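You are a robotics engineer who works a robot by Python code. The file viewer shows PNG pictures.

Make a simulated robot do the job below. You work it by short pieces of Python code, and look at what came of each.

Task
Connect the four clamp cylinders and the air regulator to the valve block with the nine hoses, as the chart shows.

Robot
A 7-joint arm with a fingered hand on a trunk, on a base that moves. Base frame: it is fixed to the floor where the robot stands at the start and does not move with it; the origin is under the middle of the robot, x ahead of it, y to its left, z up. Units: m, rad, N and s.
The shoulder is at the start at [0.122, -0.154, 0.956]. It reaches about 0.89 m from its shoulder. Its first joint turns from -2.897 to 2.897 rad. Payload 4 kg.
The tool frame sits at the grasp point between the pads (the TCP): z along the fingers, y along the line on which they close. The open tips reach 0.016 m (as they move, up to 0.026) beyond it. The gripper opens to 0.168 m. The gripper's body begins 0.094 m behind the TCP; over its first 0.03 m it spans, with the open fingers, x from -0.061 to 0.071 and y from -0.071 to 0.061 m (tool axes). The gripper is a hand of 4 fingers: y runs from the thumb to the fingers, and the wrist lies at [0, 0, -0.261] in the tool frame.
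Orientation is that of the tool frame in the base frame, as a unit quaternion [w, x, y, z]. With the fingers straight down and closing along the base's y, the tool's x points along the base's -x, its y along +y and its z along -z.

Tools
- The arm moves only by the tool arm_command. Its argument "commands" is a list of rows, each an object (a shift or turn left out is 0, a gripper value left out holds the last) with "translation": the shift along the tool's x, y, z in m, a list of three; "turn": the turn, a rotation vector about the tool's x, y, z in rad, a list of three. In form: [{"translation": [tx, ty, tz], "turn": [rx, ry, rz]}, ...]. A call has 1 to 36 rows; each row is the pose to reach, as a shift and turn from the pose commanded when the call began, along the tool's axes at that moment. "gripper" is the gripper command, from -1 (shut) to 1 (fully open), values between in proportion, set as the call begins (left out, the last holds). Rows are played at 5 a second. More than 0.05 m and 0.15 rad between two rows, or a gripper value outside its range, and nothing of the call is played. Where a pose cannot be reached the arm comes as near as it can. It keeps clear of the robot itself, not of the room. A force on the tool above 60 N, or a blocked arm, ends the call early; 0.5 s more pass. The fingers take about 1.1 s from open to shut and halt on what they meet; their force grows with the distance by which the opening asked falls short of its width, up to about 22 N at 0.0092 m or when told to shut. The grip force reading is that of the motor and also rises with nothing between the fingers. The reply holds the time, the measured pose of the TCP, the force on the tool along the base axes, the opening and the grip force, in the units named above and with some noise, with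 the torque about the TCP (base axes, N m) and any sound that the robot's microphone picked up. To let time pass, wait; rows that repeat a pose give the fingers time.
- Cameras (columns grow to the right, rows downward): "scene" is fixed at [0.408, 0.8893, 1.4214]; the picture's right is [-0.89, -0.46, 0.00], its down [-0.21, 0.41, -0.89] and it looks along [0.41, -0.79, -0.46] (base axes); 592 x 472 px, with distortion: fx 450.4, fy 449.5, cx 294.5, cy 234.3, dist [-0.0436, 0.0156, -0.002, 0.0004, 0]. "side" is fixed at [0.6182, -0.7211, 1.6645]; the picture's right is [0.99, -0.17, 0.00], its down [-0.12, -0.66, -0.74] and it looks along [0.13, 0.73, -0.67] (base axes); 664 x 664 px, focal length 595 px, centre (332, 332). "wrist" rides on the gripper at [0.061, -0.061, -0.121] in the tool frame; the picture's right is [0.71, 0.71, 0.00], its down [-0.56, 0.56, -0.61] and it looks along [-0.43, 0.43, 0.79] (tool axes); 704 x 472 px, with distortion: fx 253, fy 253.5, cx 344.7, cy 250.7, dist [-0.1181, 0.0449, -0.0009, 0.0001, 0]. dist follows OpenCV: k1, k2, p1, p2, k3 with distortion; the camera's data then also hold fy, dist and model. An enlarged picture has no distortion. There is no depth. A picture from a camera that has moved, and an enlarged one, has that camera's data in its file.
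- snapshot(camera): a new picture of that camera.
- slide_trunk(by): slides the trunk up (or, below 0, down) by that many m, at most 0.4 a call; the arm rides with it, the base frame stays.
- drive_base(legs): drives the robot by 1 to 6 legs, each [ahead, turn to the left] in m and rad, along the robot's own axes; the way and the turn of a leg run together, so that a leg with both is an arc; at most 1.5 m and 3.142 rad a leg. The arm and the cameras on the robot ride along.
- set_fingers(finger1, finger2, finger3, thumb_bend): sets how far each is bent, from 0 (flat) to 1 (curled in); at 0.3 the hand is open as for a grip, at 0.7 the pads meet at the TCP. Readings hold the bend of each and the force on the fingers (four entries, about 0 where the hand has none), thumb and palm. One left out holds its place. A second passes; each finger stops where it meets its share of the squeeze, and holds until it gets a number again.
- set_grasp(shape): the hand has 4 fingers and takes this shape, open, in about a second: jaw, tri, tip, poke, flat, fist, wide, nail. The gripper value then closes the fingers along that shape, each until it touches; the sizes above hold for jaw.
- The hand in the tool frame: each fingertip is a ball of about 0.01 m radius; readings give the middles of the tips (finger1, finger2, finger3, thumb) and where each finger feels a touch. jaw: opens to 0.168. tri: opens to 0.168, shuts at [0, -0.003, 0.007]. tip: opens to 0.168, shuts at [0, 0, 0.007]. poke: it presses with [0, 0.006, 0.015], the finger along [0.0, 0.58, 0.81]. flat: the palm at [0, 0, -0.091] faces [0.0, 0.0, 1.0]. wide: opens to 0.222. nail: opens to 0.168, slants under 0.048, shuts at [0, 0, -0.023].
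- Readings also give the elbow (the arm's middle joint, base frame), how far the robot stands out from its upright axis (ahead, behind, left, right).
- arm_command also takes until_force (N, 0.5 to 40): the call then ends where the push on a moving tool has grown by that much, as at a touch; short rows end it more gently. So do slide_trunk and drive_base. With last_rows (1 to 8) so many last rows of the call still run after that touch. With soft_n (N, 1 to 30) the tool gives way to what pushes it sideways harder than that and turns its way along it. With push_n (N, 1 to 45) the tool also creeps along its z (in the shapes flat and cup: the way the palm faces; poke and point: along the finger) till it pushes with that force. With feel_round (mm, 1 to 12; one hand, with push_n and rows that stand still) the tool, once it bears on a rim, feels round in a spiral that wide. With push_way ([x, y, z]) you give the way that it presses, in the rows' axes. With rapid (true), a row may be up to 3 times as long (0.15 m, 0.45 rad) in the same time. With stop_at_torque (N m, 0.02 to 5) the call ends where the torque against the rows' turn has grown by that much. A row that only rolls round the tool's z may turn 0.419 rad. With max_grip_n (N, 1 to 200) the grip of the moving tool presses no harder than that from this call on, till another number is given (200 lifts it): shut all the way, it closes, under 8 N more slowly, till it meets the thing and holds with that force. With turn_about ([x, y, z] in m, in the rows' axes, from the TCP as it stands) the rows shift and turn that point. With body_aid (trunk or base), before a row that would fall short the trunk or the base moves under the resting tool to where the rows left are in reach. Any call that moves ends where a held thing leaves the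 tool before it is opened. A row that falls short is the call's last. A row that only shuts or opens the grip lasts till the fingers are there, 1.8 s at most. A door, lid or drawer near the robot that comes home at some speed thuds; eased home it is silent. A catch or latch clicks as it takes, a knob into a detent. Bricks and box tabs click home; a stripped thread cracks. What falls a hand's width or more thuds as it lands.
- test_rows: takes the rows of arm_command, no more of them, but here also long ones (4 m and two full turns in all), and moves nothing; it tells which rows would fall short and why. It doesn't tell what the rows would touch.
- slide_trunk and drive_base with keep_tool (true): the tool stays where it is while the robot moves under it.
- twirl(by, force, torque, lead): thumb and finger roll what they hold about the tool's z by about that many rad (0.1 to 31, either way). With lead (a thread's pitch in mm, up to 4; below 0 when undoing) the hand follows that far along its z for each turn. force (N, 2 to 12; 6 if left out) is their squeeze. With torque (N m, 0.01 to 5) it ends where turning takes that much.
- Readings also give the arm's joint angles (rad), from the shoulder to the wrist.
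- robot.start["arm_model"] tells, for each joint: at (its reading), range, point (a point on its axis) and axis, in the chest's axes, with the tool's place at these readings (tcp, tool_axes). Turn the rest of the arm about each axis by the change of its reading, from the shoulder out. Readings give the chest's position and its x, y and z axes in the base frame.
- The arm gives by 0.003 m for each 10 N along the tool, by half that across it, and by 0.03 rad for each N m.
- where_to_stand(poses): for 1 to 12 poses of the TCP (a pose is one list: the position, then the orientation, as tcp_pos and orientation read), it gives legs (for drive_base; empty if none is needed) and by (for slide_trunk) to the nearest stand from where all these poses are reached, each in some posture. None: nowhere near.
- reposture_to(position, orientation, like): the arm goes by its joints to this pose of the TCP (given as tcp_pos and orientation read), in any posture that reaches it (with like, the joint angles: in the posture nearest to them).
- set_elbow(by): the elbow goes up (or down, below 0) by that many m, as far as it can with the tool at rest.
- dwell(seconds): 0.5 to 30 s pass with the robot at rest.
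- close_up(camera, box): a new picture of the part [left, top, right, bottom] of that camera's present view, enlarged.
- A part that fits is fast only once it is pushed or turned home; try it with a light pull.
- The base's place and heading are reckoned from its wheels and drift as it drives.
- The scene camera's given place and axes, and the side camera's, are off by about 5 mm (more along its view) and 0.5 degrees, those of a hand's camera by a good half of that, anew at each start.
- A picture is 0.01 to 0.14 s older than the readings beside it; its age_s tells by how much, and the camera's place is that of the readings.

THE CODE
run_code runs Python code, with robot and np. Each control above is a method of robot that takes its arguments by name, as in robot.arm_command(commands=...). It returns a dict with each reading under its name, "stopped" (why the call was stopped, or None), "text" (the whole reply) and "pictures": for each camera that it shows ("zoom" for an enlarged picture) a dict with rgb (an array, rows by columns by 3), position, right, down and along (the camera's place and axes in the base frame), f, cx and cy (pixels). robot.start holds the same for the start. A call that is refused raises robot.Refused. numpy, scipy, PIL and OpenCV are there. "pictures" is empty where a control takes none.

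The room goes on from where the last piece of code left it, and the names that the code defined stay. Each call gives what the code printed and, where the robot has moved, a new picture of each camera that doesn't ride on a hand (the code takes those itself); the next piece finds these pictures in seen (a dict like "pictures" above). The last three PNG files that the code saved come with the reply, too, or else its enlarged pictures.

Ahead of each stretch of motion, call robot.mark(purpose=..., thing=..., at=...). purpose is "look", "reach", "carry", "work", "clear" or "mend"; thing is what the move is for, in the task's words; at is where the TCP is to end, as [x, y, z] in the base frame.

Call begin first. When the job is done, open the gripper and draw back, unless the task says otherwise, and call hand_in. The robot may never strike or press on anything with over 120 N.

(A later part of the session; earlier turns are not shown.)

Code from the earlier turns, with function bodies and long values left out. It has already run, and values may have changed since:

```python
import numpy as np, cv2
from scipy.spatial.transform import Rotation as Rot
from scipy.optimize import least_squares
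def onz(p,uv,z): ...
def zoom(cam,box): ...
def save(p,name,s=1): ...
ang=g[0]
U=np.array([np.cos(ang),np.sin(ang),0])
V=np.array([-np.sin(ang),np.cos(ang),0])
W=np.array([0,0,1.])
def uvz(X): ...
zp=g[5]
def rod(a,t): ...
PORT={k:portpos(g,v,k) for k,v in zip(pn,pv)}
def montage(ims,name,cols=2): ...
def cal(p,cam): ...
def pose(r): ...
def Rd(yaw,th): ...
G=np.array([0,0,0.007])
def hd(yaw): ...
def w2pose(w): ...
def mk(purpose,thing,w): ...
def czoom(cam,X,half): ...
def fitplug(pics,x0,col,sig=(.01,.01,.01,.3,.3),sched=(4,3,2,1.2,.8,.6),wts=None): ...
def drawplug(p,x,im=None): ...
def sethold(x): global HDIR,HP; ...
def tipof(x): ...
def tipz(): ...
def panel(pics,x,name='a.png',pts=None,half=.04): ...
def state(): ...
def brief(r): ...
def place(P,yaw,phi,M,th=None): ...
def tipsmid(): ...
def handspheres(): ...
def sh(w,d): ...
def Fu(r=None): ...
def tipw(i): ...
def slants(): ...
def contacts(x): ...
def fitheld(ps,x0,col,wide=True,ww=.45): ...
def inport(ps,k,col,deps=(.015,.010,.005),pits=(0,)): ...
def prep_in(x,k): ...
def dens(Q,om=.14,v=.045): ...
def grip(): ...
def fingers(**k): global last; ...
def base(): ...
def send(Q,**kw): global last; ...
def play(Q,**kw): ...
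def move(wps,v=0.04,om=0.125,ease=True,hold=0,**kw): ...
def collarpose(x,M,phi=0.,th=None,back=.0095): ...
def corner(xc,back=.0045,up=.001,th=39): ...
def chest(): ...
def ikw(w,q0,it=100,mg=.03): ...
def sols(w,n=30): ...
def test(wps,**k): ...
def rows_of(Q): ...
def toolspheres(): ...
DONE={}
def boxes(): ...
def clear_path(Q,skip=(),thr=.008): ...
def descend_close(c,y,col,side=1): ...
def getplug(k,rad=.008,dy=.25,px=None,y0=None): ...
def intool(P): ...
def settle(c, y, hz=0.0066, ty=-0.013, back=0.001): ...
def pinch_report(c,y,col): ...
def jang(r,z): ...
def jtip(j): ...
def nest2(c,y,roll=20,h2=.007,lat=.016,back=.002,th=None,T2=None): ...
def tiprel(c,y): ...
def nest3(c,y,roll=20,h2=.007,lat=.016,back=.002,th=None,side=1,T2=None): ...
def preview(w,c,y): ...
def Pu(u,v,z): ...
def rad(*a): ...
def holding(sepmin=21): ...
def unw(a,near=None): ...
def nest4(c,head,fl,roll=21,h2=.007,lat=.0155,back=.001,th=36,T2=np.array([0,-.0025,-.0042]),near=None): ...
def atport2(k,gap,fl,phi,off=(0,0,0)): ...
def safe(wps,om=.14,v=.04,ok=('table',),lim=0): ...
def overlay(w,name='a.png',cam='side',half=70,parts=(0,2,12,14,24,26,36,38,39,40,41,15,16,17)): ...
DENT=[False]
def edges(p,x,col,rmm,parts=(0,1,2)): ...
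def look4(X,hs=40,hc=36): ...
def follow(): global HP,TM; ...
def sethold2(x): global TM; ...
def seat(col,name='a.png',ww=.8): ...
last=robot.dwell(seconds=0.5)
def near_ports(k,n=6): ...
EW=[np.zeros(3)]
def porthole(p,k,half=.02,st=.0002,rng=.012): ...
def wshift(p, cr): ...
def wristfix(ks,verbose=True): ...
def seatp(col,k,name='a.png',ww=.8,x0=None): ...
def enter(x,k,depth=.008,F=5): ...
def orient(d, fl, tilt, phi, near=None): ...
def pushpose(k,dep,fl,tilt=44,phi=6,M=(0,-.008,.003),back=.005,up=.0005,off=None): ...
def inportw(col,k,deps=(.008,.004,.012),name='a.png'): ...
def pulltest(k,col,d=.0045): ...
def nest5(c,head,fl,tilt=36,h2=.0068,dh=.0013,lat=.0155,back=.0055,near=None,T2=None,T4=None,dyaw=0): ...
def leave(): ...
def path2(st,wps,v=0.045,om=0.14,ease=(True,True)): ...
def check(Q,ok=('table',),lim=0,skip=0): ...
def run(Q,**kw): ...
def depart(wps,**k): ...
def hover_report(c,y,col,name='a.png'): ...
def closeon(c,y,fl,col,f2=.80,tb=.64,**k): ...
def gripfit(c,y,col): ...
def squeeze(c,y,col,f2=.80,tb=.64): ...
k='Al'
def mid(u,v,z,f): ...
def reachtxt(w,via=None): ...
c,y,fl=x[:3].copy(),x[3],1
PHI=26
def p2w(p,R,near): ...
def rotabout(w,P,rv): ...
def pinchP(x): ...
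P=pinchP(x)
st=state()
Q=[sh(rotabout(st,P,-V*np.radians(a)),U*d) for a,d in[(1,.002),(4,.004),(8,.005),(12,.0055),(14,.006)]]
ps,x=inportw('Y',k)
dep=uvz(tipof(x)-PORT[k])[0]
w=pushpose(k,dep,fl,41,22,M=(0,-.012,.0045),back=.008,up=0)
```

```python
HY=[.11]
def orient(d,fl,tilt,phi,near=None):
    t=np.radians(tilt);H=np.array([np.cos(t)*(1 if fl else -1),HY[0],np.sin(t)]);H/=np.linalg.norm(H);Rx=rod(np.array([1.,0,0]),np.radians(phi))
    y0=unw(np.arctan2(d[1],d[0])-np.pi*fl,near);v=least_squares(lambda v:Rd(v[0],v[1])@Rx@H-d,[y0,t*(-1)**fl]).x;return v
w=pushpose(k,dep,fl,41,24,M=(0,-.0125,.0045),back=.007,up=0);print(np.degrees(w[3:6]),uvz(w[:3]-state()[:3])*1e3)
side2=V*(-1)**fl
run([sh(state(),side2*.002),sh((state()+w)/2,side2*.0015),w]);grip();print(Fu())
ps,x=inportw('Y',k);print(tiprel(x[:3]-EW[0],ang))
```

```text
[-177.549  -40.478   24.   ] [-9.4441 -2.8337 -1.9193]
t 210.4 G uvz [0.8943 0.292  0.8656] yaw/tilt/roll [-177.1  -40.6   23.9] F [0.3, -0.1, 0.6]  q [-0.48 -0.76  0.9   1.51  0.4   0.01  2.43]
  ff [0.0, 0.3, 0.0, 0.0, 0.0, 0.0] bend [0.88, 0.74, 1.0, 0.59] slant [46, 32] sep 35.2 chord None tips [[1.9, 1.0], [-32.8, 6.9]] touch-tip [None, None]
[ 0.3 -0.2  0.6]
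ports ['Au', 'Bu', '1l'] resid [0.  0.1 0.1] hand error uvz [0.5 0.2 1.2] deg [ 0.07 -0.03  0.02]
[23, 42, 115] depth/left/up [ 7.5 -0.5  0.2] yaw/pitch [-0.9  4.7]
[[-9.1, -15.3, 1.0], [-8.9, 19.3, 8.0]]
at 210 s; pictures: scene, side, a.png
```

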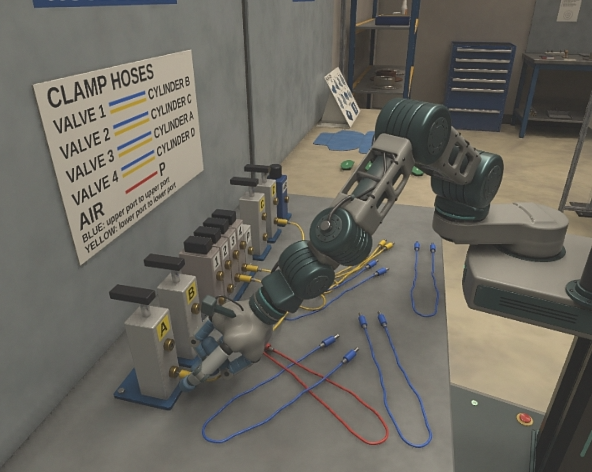

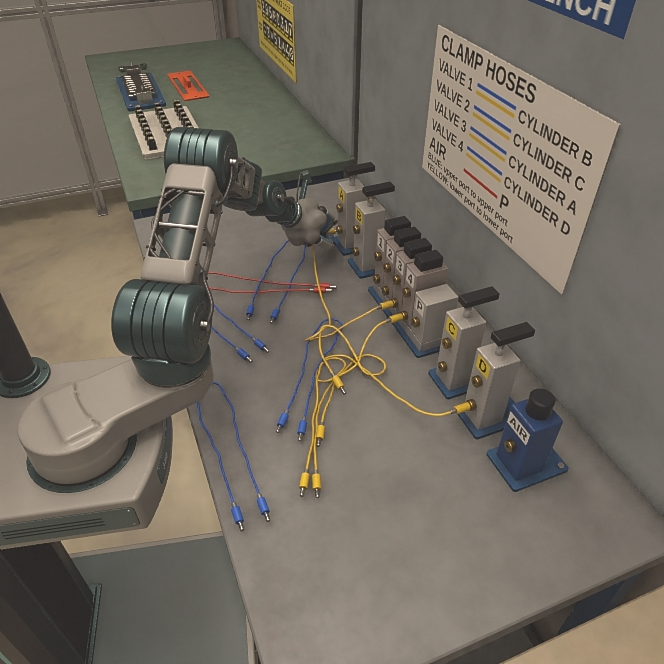

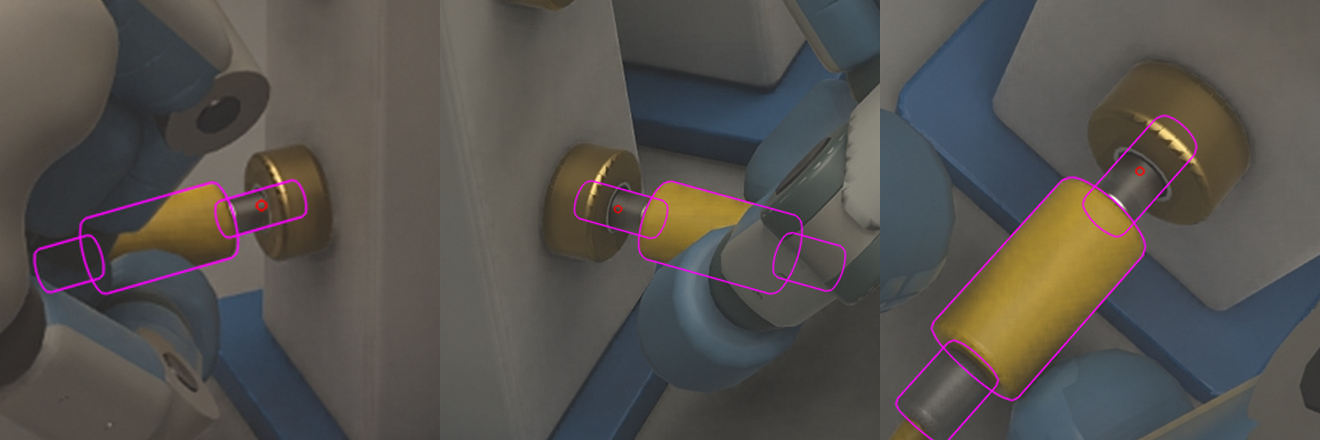

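```python
def press(k,col,dep,extra=.010,lift=.002,F=27):
    st=state();L=.0147-dep+extra;n_=int(np.ceil(L/.003));Q=[sh(st,U*L*f+W*lift*f) for f in np.arange(1,n_+1)/n_]
    send(Q,until_force=F);brief(last);grip();print(Fu());snapped='snap' in last['text']
    ps,x=inportw(col,k,(.0147,.011));print(tiprel(x[:3]-EW[0],ang));return snapped,x
fingers(finger2=.80,thumb_bend=.655);print(Fu(),tiprel(x[:3]-EW[0],ang))
sn,x=press(k,'Y',.0075)
```

```text
ff [0.0, 14.1, 0.0, 0.0, 16.7, 0.0] bend [0.88, 0.73, 1.0, 0.66] slant [47, 31] sep 27.4 chord 13.3 tips [[2.7, 0.8], [-23.0, 10.1]] touch-tip [[-1.4, -5.8, 2.3], [0.9, 7.2, -3.2]]
[-0.4  0.7  0.6] [[-9.4, -13.9, 1.9], [-7.8, 13.4, 2.3]]
t 213.2 G uvz [0.9048 0.2925 0.8667] yaw/tilt/roll [-176.5  -40.6   23.7] F [-8.0, -2.4, 1.0]  q [-0.48 -0.73  0.92  1.47  0.38  0.03  2.39]
  ff [0.0, 16.0, 0.0, 0.0, 16.7, 0.0] bend [0.88, 0.75, 1.0, 0.63] slant [49, 34] sep 25.9 chord 14.0 tips [[-0.6, -0.7], [-25.1, 7.6]] touch-tip [[-0.6, -5.6, 2.1], [0.8, 5.9, -1.3]]
[-8.3 -0.7  1. ]
ports ['Au', 'Bu'] resid [0. 0.] hand error uvz [1.8 0.3 0.8] deg [-0.    0.02  0.01]
[8, 16, 71] depth/left/up [ 9.9 -0.5 -0.1] yaw/pitch [-0.7  2.5]
[[-0.6, -12.9, 3.2], [1.8, 12.8, 4.9]]
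at 213 s; pictures: scene, side, a.png
```

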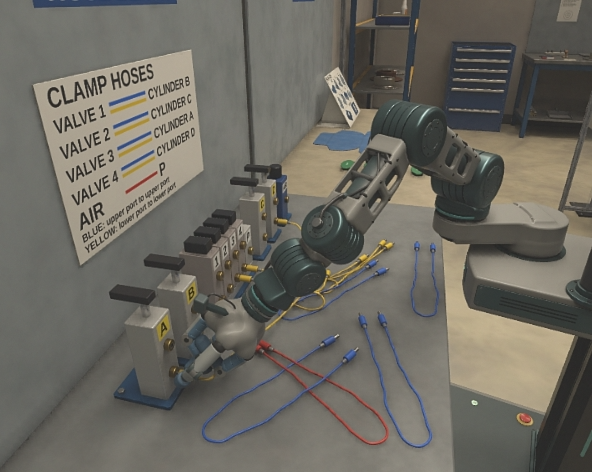

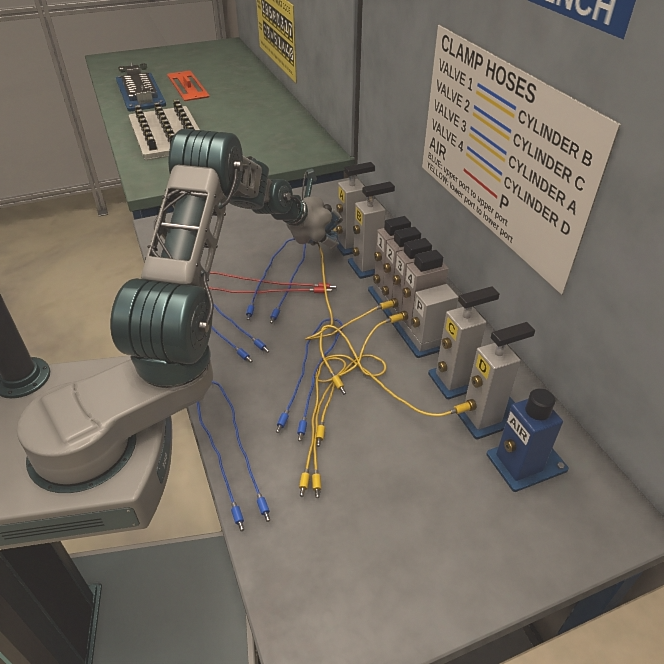

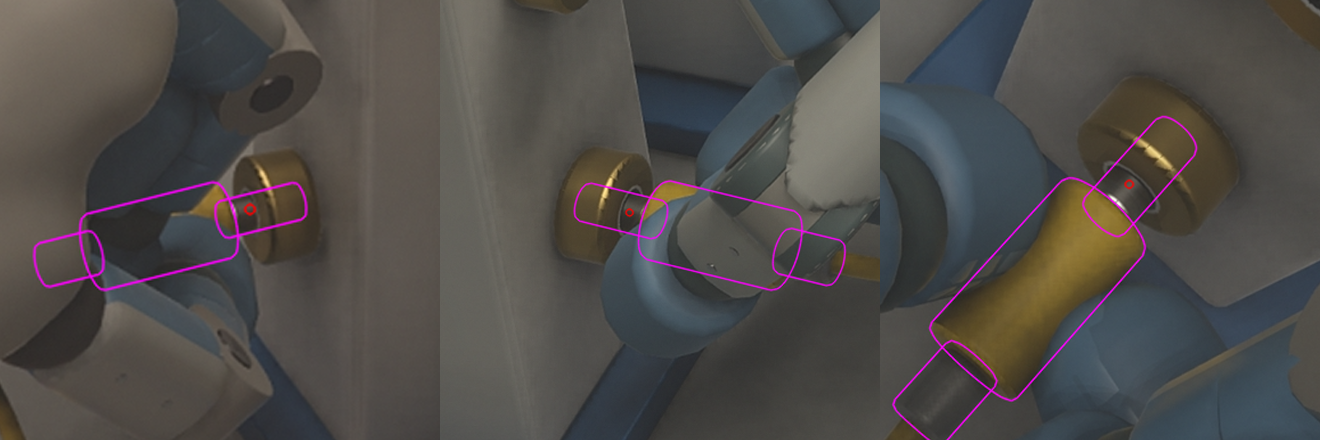

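```python
fingers(finger2=.745,thumb_bend=.60);print(Fu())
dep=.0098
w=pushpose(k,dep,fl,41,22,M=(0,-.012,.003),back=.0195,up=.0005);print(np.degrees(w[3:6]),uvz(w[:3]-state()[:3])*1e3)
st=state();run([sh(st,side2*.002-U*.002),sh((st+w)/2,side2*.0015),w,w]);grip();print(Fu())
ps,x=inportw('Y',k);print(tiprel(x[:3]-EW[0],ang))
```

```text
ff [0.0, 0.2, 0.2, 0.0, 0.0, 0.0] bend [0.88, 0.74, 1.0, 0.6] slant [47, 33] sep 32.5 chord None tips [[1.2, 0.8], [-30.7, 7.1]] touch-tip [None, None]
[-2.6 -0.7  0.5]
[-176.2475  -40.7149   22.    ] [-25.358    0.7487  -0.7221]
t 215.6 G uvz [0.8842 0.2909 0.8634] yaw/tilt/roll [-176.7  -40.8   21.9] F [0.1, -0.3, 0.4]  q [-0.5  -0.76  0.89  1.53  0.44  0.04  2.44]
  ff [0.0, 0.1, 0.0, 0.0, 0.0, 0.0] bend [0.87, 0.74, 1.0, 0.61] slant [47, 33] sep 32.5 chord None tips [[1.2, 0.8], [-30.7, 7.1]] touch-tip [None, None]
[ 0.  -0.3  0.4]
ports ['Au', 'Bu', '1l', '2l'] resid [0.  0.  0.1 0.1] hand error uvz [0.5 0.8 0.5] deg [-0.07 -0.03  0.05]
[34, 59, 102] depth/left/up [ 9.9 -0.4  0.1] yaw/pitch [1.2 2. ]
[[-21.2, -14.2, -2.3], [-20.4, 18.0, 2.2]]
at 216 s; pictures: scene, side, a.png
```

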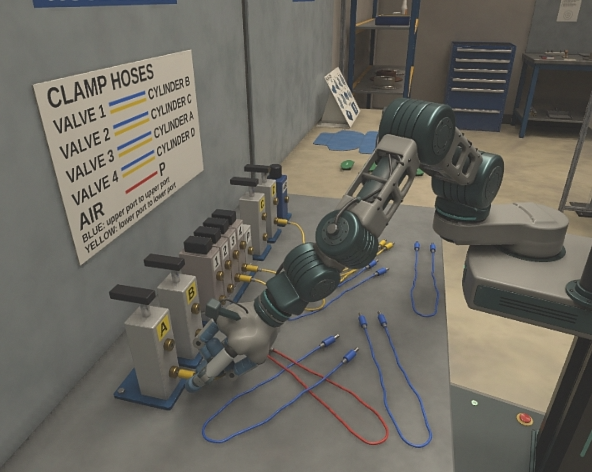

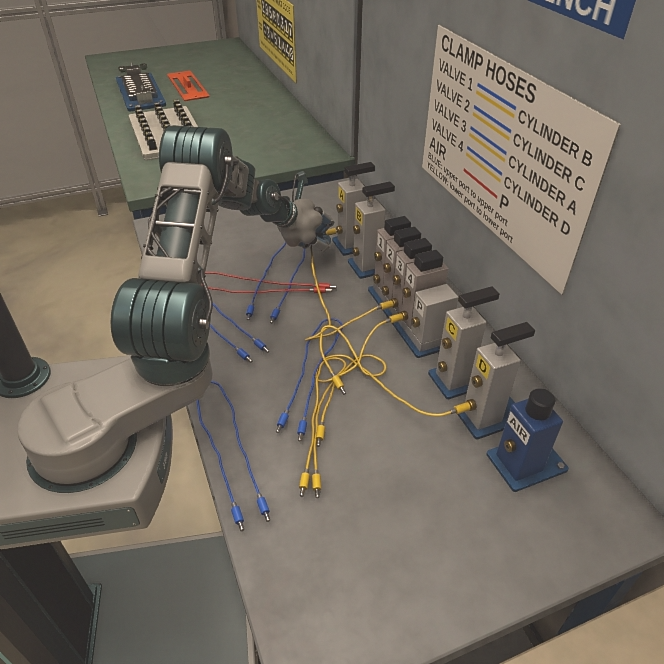

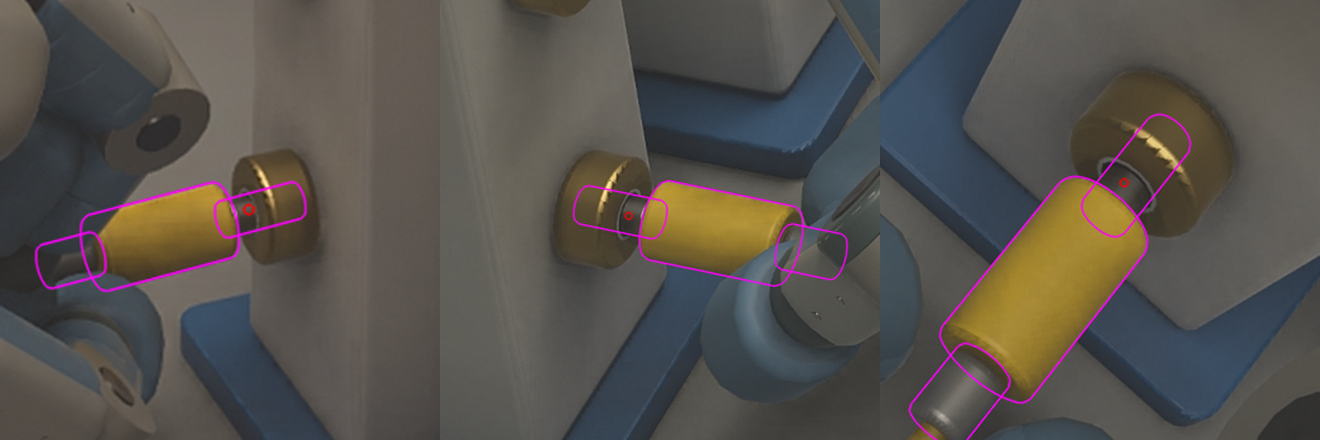

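```python
fingers(finger2=.80,thumb_bend=.67);print(Fu(),tiprel(x[:3]-EW[0],ang))
sn,x=press(k,'Y',.0098,extra=.012,lift=.003)
```

```text
ff [0.0, 11.7, 0.0, 0.1, 16.5, 0.0] bend [0.87, 0.75, 1.0, 0.67] slant [50, 34] sep 21.1 chord 9.3 tips [[0.1, -1.8], [-18.1, 8.9]] touch-tip [[1.4, -6.5, 2.9], [1.8, 4.6, -1.9]]
[0.  1.9 0.4] [[-23.5, -11.3, -0.8], [-18.3, 9.0, -3.0]]
t 218.5 G uvz [0.8909 0.296  0.8637] yaw/tilt/roll [-175.   -40.1   21.4] F [-14.9, -4.1, -2.6]  q [-0.5  -0.73  0.9   1.48  0.4   0.06  2.4 ]
  >> ['heard: snap']
  ff [0.1, 8.6, 0.0, 0.0, 14.5, 0.0] bend [0.87, 0.76, 1.0, 0.67] slant [52, 36] sep 21.5 chord 12.8 tips [[-0.7, -3.2], [-19.2, 7.6]] touch-tip [[-0.4, -6.4, 2.2], [2.5, 4.3, 0.7]]
[-15.4  -0.9  -2.6]
ports ['Au', 'Bu', '1l'] resid [0.1 0.1 0.1] hand error uvz [0.1 1.4 1. ] deg [ 0.06 -0.04  0.04]
[10, 29, 47] depth/left/up [14.7 -1.6 -0.2] yaw/pitch [-3.8 -1.6]
[[-23.0, -9.1, 0.2], [-17.4, 11.5, -1.5]]
at 219 s; pictures: scene, side, a.png
```

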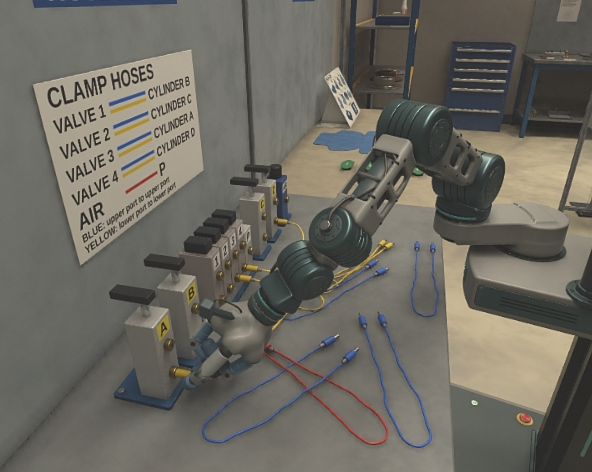

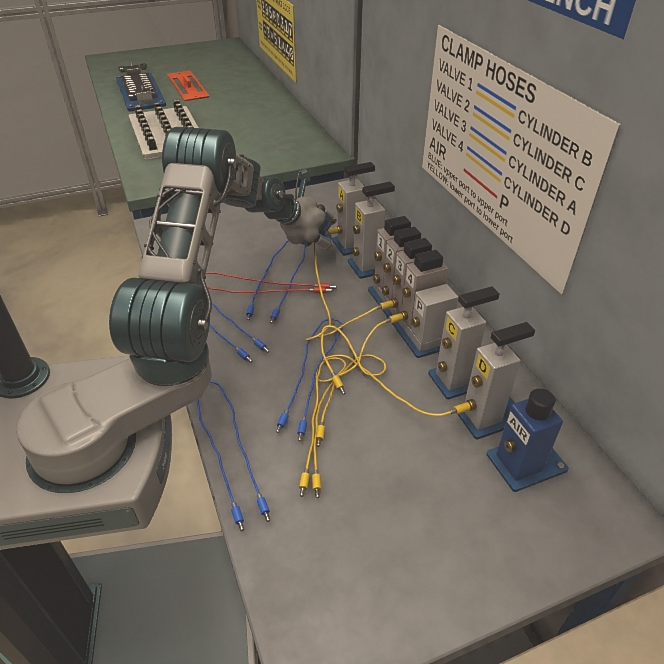

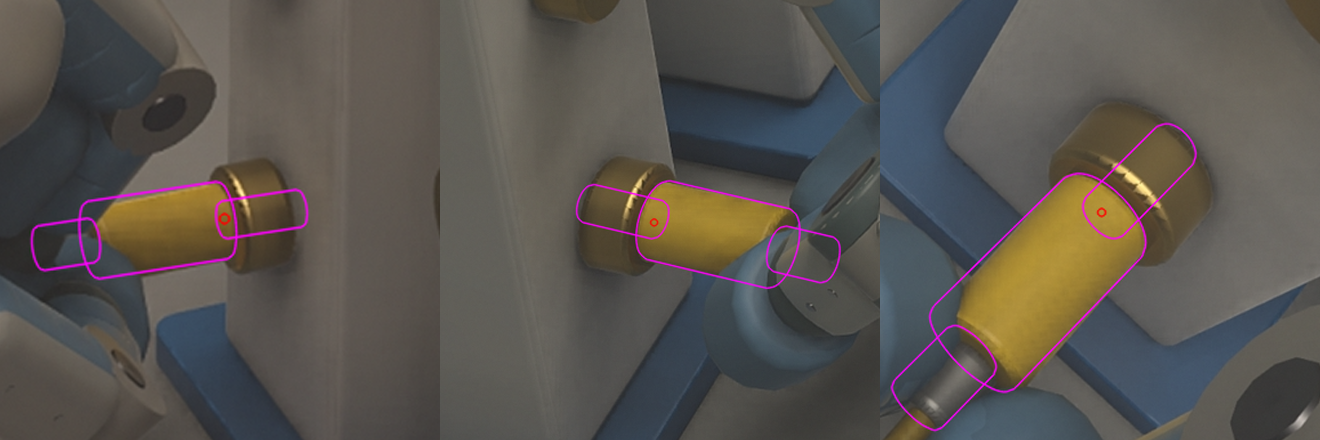

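```python
mk('work','light pull on the plug in cylinder A lower port',state())
d=pulltest(k,'Y',.004)
if d>.0135: DONE[k]='Y4b'
print(DONE)
save(zoom('side',[270,290,490,510]),'b.png',1.5);save(zoom('side',[295,310,395,410]),'c.png',1.4)
```

```text
pull [ 2.8  2.1 -0.4] [0.0, 10.7, 0.1, 0.0, 13.8, 0.0] None
ports ['Au', 'Bu', '1l'] resid [0.  0.1 0. ] hand error uvz [-0.4 -0.4  1.4] deg [ 0.01 -0.04 -0.  ]
[11, 33, 43] depth/left/up [14.8 -0.9  0.2] yaw/pitch [-0.  -0.1]
{'4l': 'Y2b', 'Dl': 'Y2a', '3l': 'Y4a', 'Al': 'Y4b'}
at 220 s; pictures: scene, side, a.png, b.png, c.png
```

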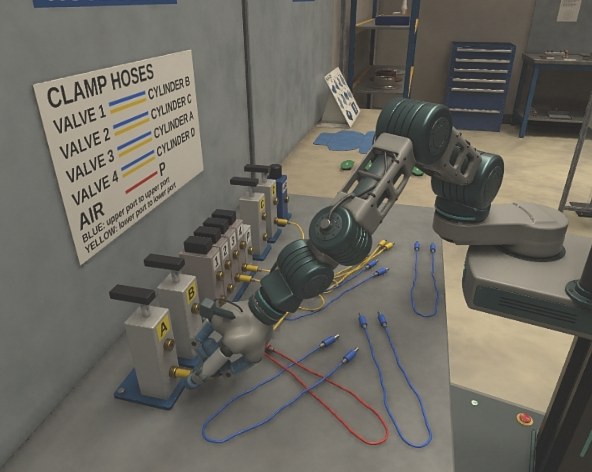

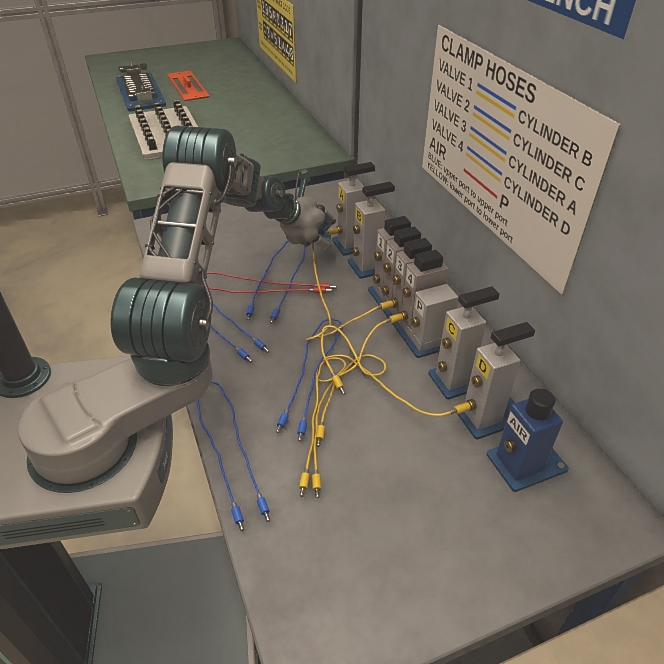

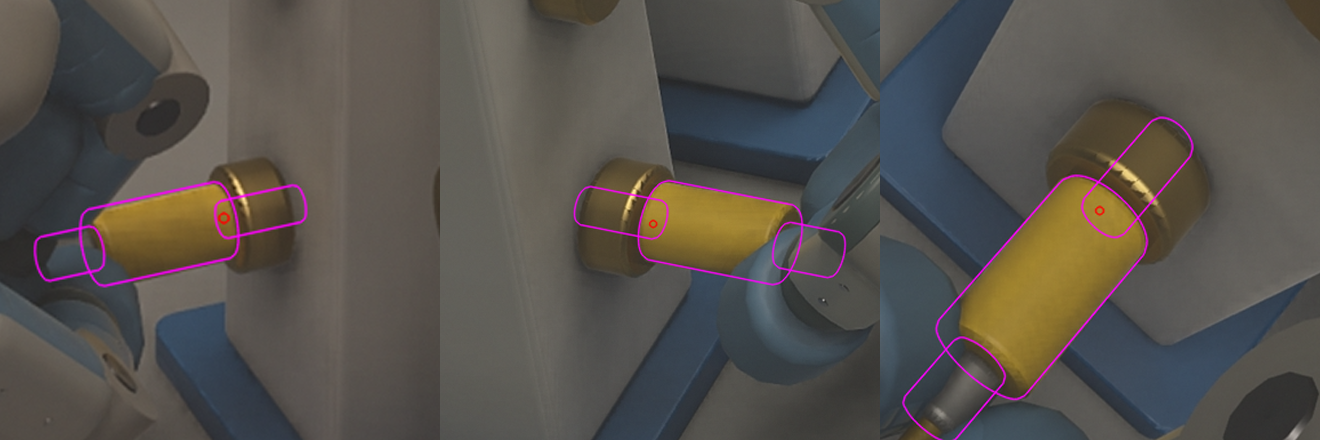

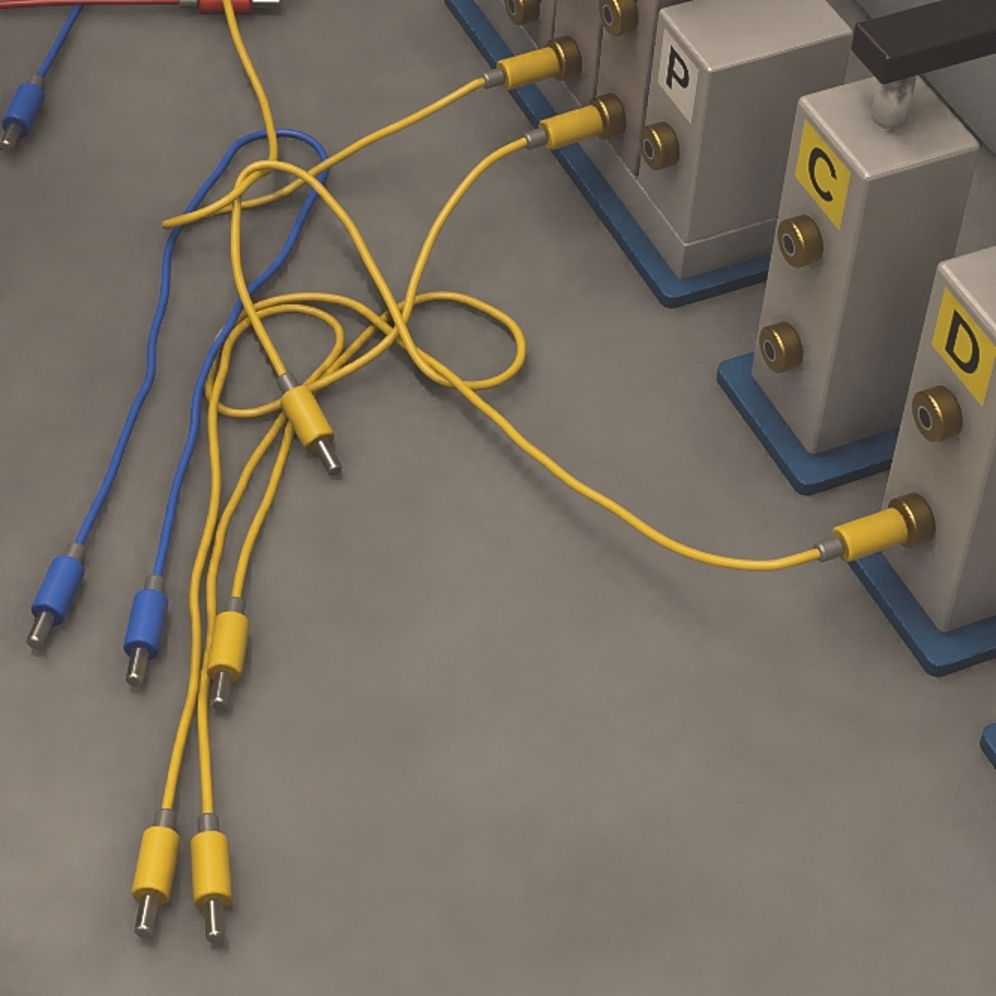

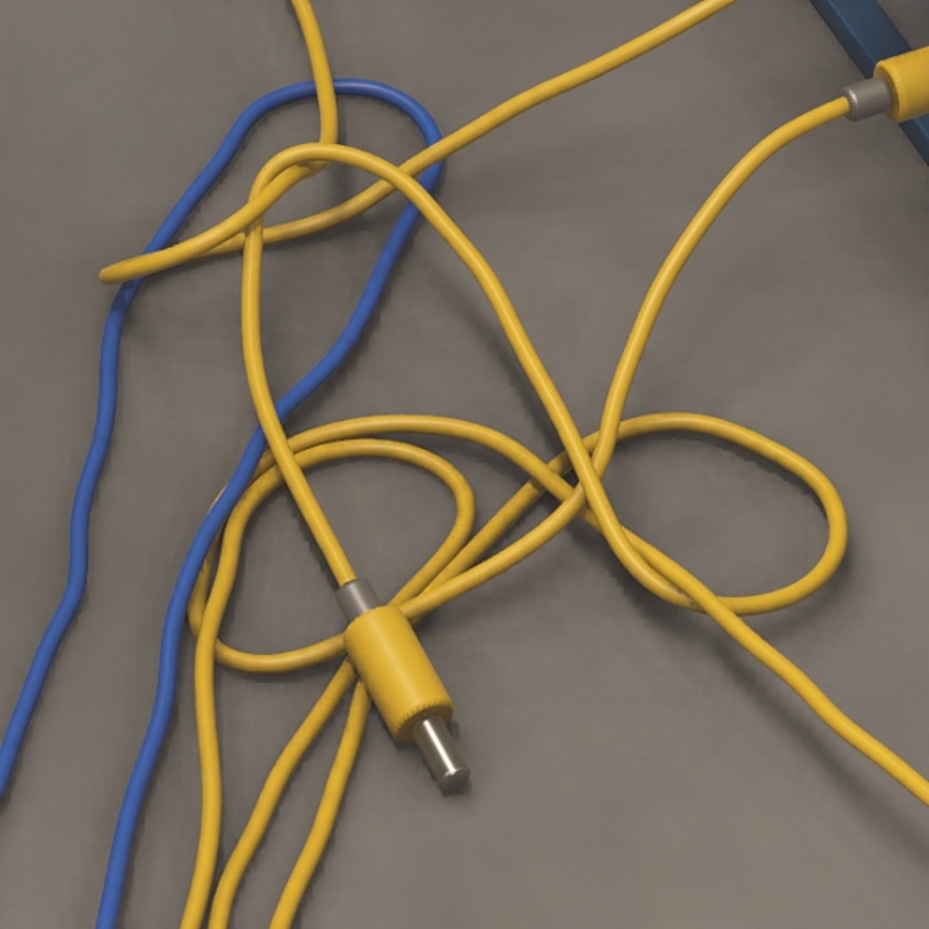

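```python
pS=cal(robot.snapshot(camera='side')['pictures']['side'],'side')
def freefit(px,y0,col,h=.004,name='a.png'):
    c0=onz(pS,px,zp+h);ps=[czoom('side',c0,34),czoom('scene',c0,30)];S=handspheres()
    for p in ps:p['_sph']=S
    res=[fitplug(ps,np.r_[c0,np.radians(y0+yy),pp],col,sig=(.006,.006,.004,.3,.2)) for yy in(-10,0,10) for pp in(0,.15,-.15)]
    x,n=max(res,key=lambda t:sum(t[1]));print(uvz(x[:3]),np.degrees(x[3:]).round(1),n,'over bench',round((x[2]-zp)*1e3,1))
    montage([drawplug(p,x,p['rgb'].copy()) for p in ps],name);return x
xp=freefit((338,382),-72,'Y',.006)
```

```text
[ 0.7459 -0.1224  0.8257] [-74.9 -10. ] [97, 0] over bench -1.0
at 220 s; pictures: a.png
```

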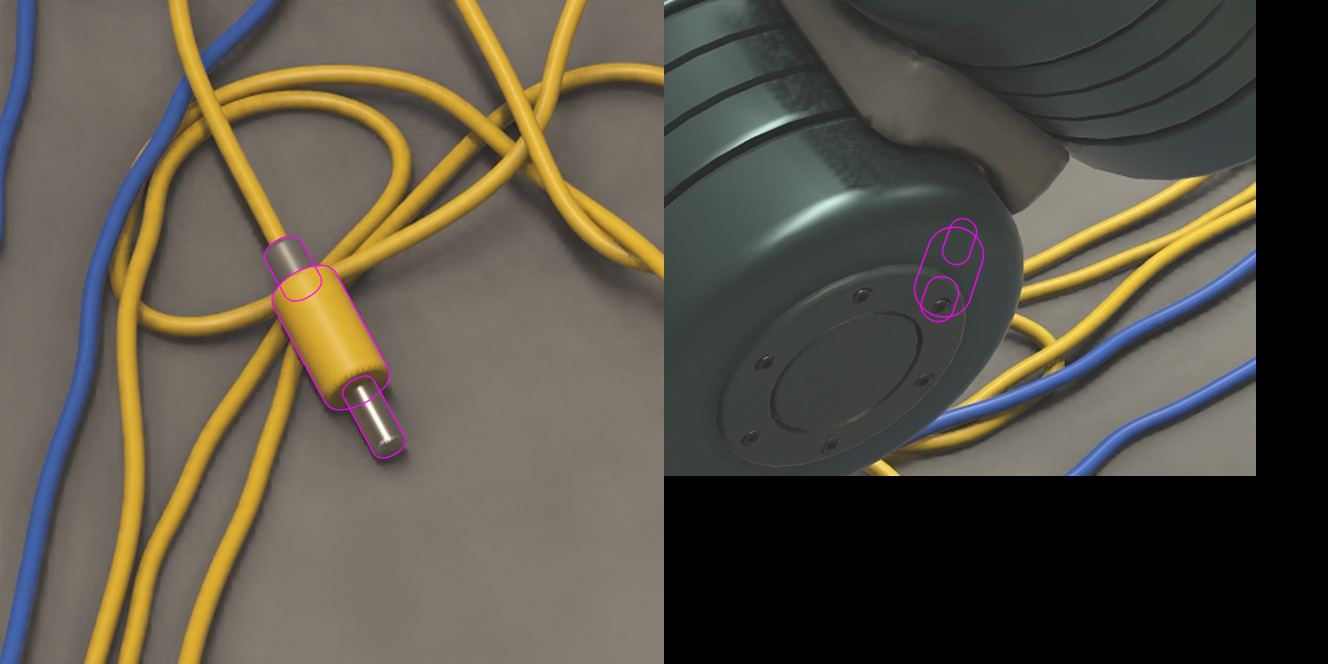

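```python
c=onz(pS,(338,382),zp+.0045);y=np.radians(-75);fl=0
w=nest5(c,y,fl,tilt=23,h2=.0075,dh=.0007,T2=np.array([0,-.0045,-.006]));print(np.degrees(w[3:6]))
wa=sh(w,W*.04);wm=(state()+wa)/2;wm[:3]=Pu(.74,.12,.96)
mk('clear','yellow hose plug in cylinder A lower port',sh(state(),W*.05-U*.05))
fingers(finger2=.745,thumb_bend=.56)
Q=depart([wm,sh(wa,W*.04),wa])
mk('reach','plug of the third yellow hose',w)
if check(Q,skip=2):
    run(Q);fingers(finger2=.795)
    ps=look4(c,34,30);res=[fitplug(ps,np.r_[c,y,pp],'Y',sig=(.006,.006,.004,.3,.2),wts=[1,1,.4]) for pp in(0,-.15,-.3)]
    xp,n=max(res,key=lambda t:sum(t[1]));print(uvz(xp[:3]),np.degrees(xp[3:]).round(1),n,'over bench',round((xp[2]-zp)*1e3,1));panel(ps,xp,half=.06)
```

```text
[-72.6078  23.6827  21.6608]
  ff [0.1, 0.1, 0.0, 0.0, 0.0, 0.0] bend [0.87, 0.74, 1.0, 0.56] slant [46, 29] sep 41.4 chord None tips [[2.2, 1.0], [-38.8, 7.0]] touch-tip [None, None]
20 every row is in reach {}
t 225.2 G uvz [ 0.7587 -0.1249  0.8656] yaw/tilt/roll [-72.7  23.8  21.7] F [-0.2, 0.5, -0.1]  q [ 0.56 -1.27  1.26  0.66 -0.89  1.84  1.4 ]
  ff [0.0, 0.0, 0.0, 0.0, 0.0, 0.0] bend [0.88, 0.77, 1.0, 0.56] slant [54, 29] sep 36.8 chord None tips [[-4.1, -5.2], [-38.8, 7.0]] touch-tip [None, None]
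[ 0.7451 -0.1245  0.828 ] [-73.2  -9.9] [86, 46, 58] over bench 1.3
at 226 s; pictures: scene, side, a.png
```

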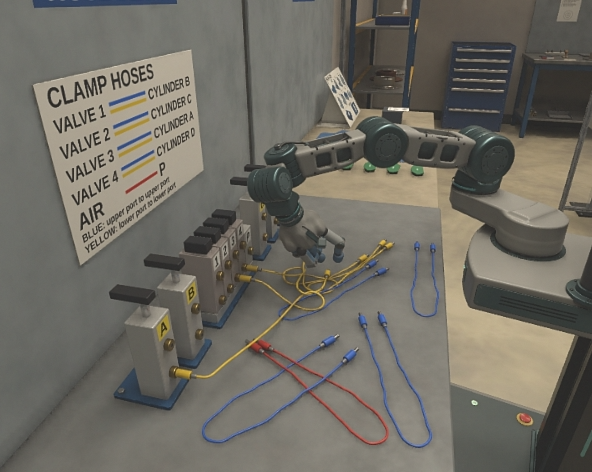

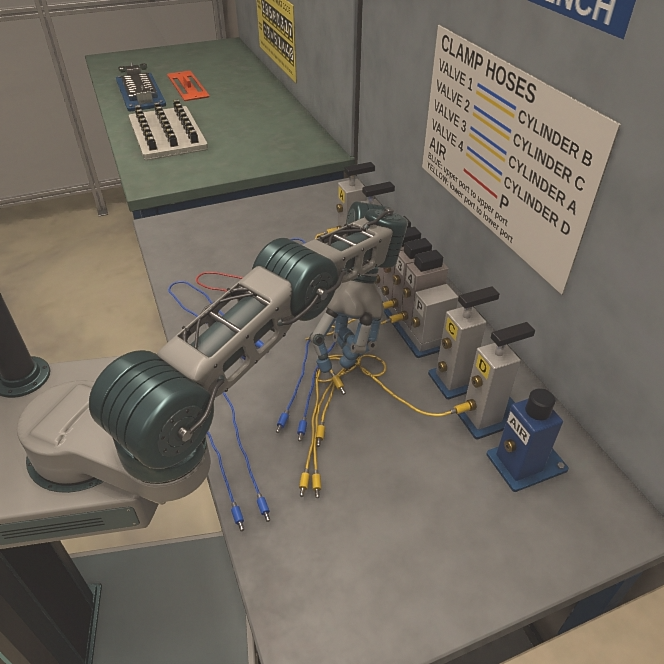

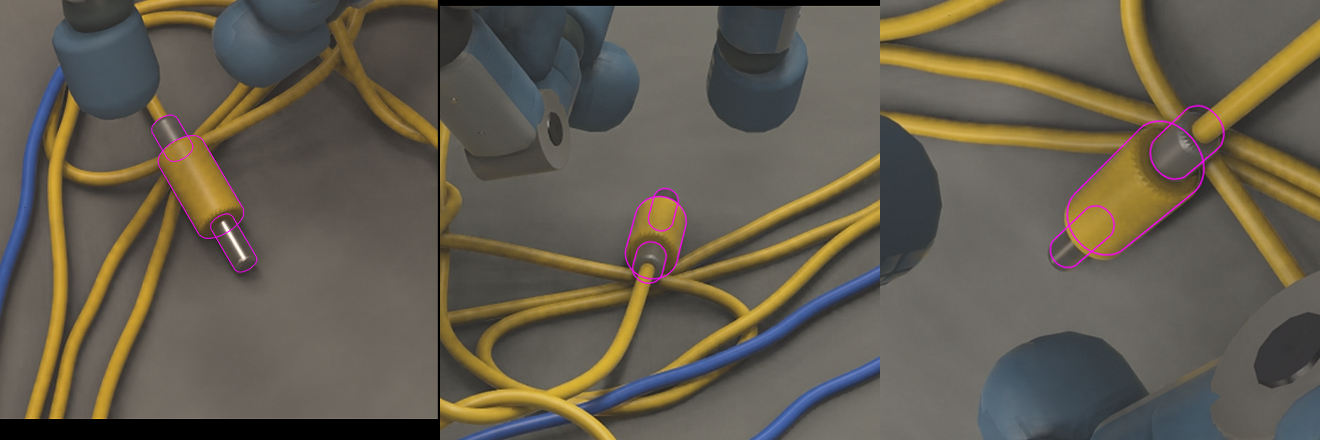

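```python
def nest6(c,head,fl,tilt=35,phi=24,h2=.0085,lat=.0142,back=.004,near=None,T2=None):
    T2=np.array(last['fingertips'][1]) if T2 is None else T2;v=orient(hd(head),fl,tilt,phi,near);c=np.r_[c[:2],zp]
    return place(c+np.cross(W,hd(head))*lat*(-1)**fl+W*h2-hd(head)*back,v[0],np.radians(phi),T2,v[1])
def final_tips(w,c,y):
    p_,R_=w2pose(w);t=np.array([[0,.001,-.004],[0,-.023,.008]])@R_.T+p_-np.r_[c[:2],zp];return (t@np.c_[hd(y),np.cross(W,hd(y)),W]*1e3).round(1).tolist()
c,y=xp[:3].copy(),xp[3]
w=nest6(c,y,fl,tilt=29,phi=24,h2=.0098,back=.004,near=state()[3]);print(np.degrees(w[3:6]),'closed tips',final_tips(w,c,y));preview(w,np.r_[c[:2],zp],y)
Q=path2(state(),[sh(w,W*.018+np.cross(W,hd(y))*.001),sh(w,W*.005)],v=.015,ease=(False,True))
if check(Q+[w],lim=-3):
    run(Q);move([w],v=.004,ease=False,until_force=2.5);print('tips',tiprel(np.r_[c[:2],zp],y),last['finger forces'],Fu())
    ps=look4(c,34,30);x,n=fitheld(ps,xp,'Y',False,ww=.3);print(uvz(x[:3]-c)*1e3,np.degrees(x[3:]),n);panel(ps,x)
```

```text
[-67.6512  29.1415  24.    ] closed tips [[-3.1, 18.5, 6.9], [0.0, -8.2, 5.8]]
tips [[-4.0, 14.2, 9.8], [-2.5, -22.5, 12.1]] knuckles [[-56.0, 27.0, 17.0], [-16.0, 72.0, 21.0], [10.0, 34.0, 54.0], [-31.0, -31.0, 65.0]] low 2.7 12
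5 every row is in reach {'table': (2.7, 4, 12)}
t 227.4 G uvz [ 0.7589 -0.1243  0.8306] yaw/tilt/roll [-67.8  28.9  23.5] F [-0.3, -0.2, 0.0]  q [ 0.49 -1.24  1.43  0.51 -0.93  1.93  1.44]
t 228.4 G uvz [ 0.7593 -0.1267  0.8246] yaw/tilt/roll [-67.6  29.   24.1] F [0.7, -1.2, 0.1]  q [ 0.48 -1.23  1.44  0.5  -0.93  1.93  1.44]
tips [[-2.7, 14.6, 9.2], [-1.1, -22.1, 11.5]] [0.0, 0.1, 0.0, 0.0, 0.0, 0.0] [ 0.4 -1.3  0.1]
[ 0.1909  0.1667 -0.0296] [-73.2776 -10.3144] [89, 35, 43]
at 228 s; pictures: scene, side, a.png
```

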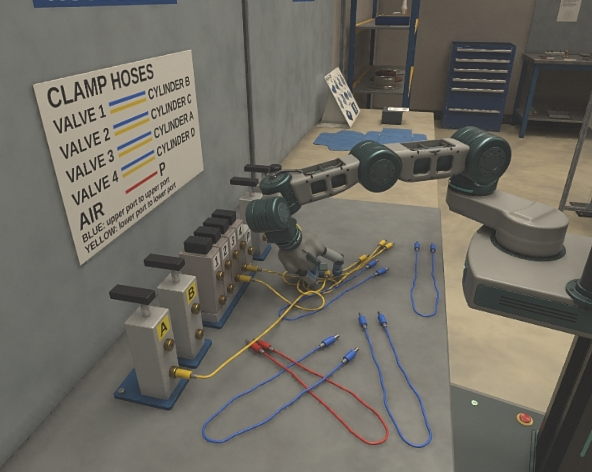

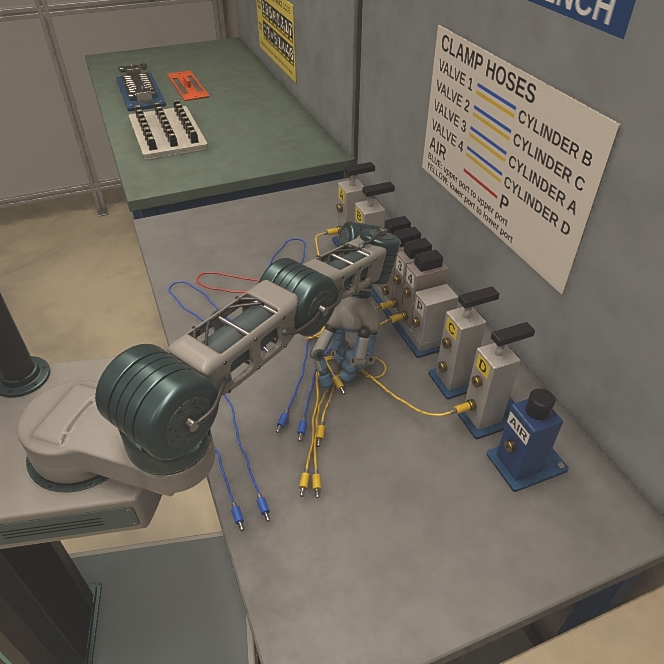

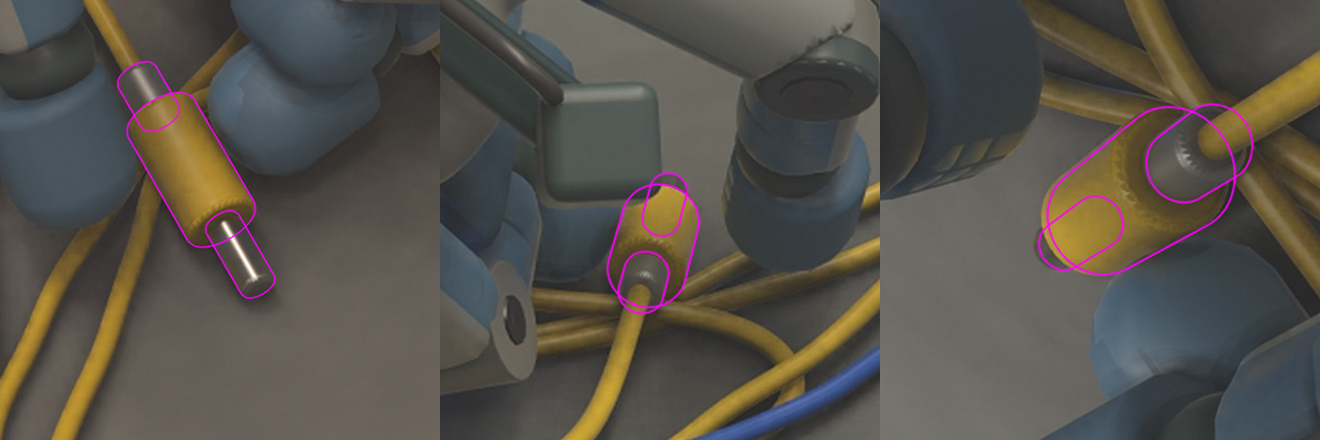

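```python
def gripfit(x0,col,ww=.5):
    c,y=x0[:3],x0[3];tp,tR=pose(last);M=tp+tR@tipsmid()[0];l=np.cross(W,hd(y));c1=c+l*((M-c)@l)
    ps=look4(c1);DENT[0]=True;res=[fitplug(ps,np.r_[c1,y+dy,x0[4]],col,sig=(.004,.004,.002,.2,.12),sched=(3,2,1.4,1,.7,.5),wts=[1,1,ww]) for dy in(0,.14,-.14)];DENT[0]=False
    x,n=max(res,key=lambda t:np.dot(t[1],[1,1,ww]))
    print('F',Fu(),'plug moved',(uvz(x[:3]-c)*1e3).round(1),np.degrees(x[3:]-[y,0]).round(1),n,'tips',tiprel(x[:3],x[3]),'tipz',tipz(),contacts(x));sethold2(x);print('HP',HP,'HDIR',HDIR);panel(ps,x);return ps,x
fingers(finger2=.80,thumb_bend=.65);ps,x=gripfit(xp,'Y')
```

```text
ff [0.0, 15.1, 0.0, 0.1, 16.8, 0.1] bend [0.87, 0.76, 1.0, 0.65] slant [53, 34] sep 24.7 chord 13.2 tips [[-0.9, -4.2], [-22.4, 7.9]] touch-tip [[2.4, -2.2, 10.1], [0.7, 6.5, 0.6]]
F [-0.5 -0.1  1.8] plug moved [ 6.1 -0.  -1.3] [-0.3 -7.8] [30, 14, 20] tips [[-2.5, 9.8, 9.7], [1.3, -14.5, 7.8]] tipz [9.6 7.7] [{'ax': (-0.1), 'rad': (4.1), 'ang': 18}, {'ax': (1.0), 'rad': (10.0), 'ang': 29}]
HP [ 0.0034 -0.0063  0.0083] HDIR [-0.7962  0.1511  0.5859]
at 230 s; pictures: scene, side, a.png
```

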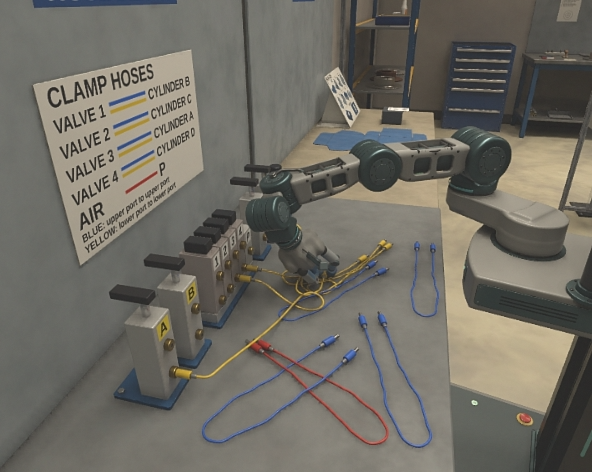

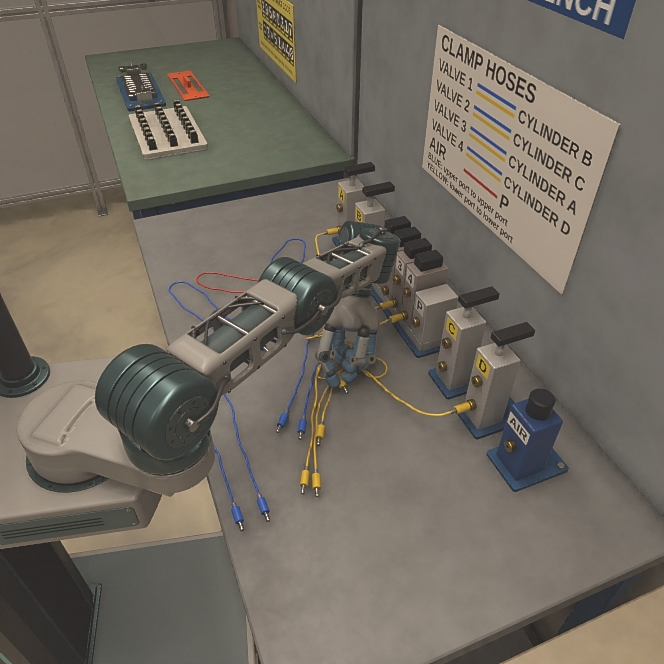

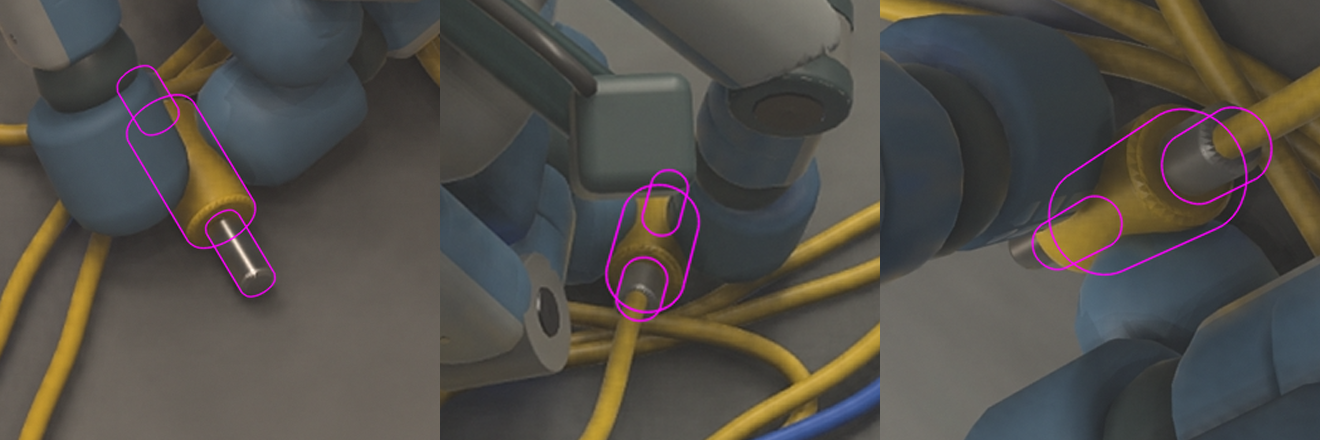

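```python
st=state();send([sh(st,-W*d) for d in(.002,.004,.006,.008)],until_force=14);brief(last);grip();ps,x=gripfit(x,'Y')
```

```text
t 231.7 G uvz [ 0.7608 -0.126   0.8269] yaw/tilt/roll [-67.6  29.3  24.4] F [0.2, 1.1, 3.0]  q [ 0.47 -1.22  1.45  0.5  -0.93  1.93  1.44]
  >> ["stopped in row 4: the force on the tool changed by as much as was asked; the commanded pose now lies on the row's line, as far along as the tool got"]
  ff [0.1, 12.1, 0.0, 0.0, 12.2, 0.1] bend [0.87, 0.77, 1.0, 0.64] slant [55, 33] sep 24.5 chord 14.2 tips [[-4.1, -5.9], [-24.0, 8.4]] touch-tip [[4.4, -0.8, 9.4], [0.5, 6.1, -0.7]]
F [0.4 1.  3. ] plug moved [-2.4 -0.2  0.2] [ 3.2 -2. ] [29, 11, 30] tips [[-3.8, 13.0, 11.7], [-0.3, -10.9, 7.6]] tipz [11.9  7.7] [{'ax': (-3.5), 'rad': (8.7), 'ang': 15}, {'ax': (-0.2), 'rad': (7.6), 'ang': 49}]
HP [ 0.0031 -0.0112  0.0103] HDIR [-0.8537  0.1712  0.4919]
at 232 s; pictures: scene, side, a.png
```

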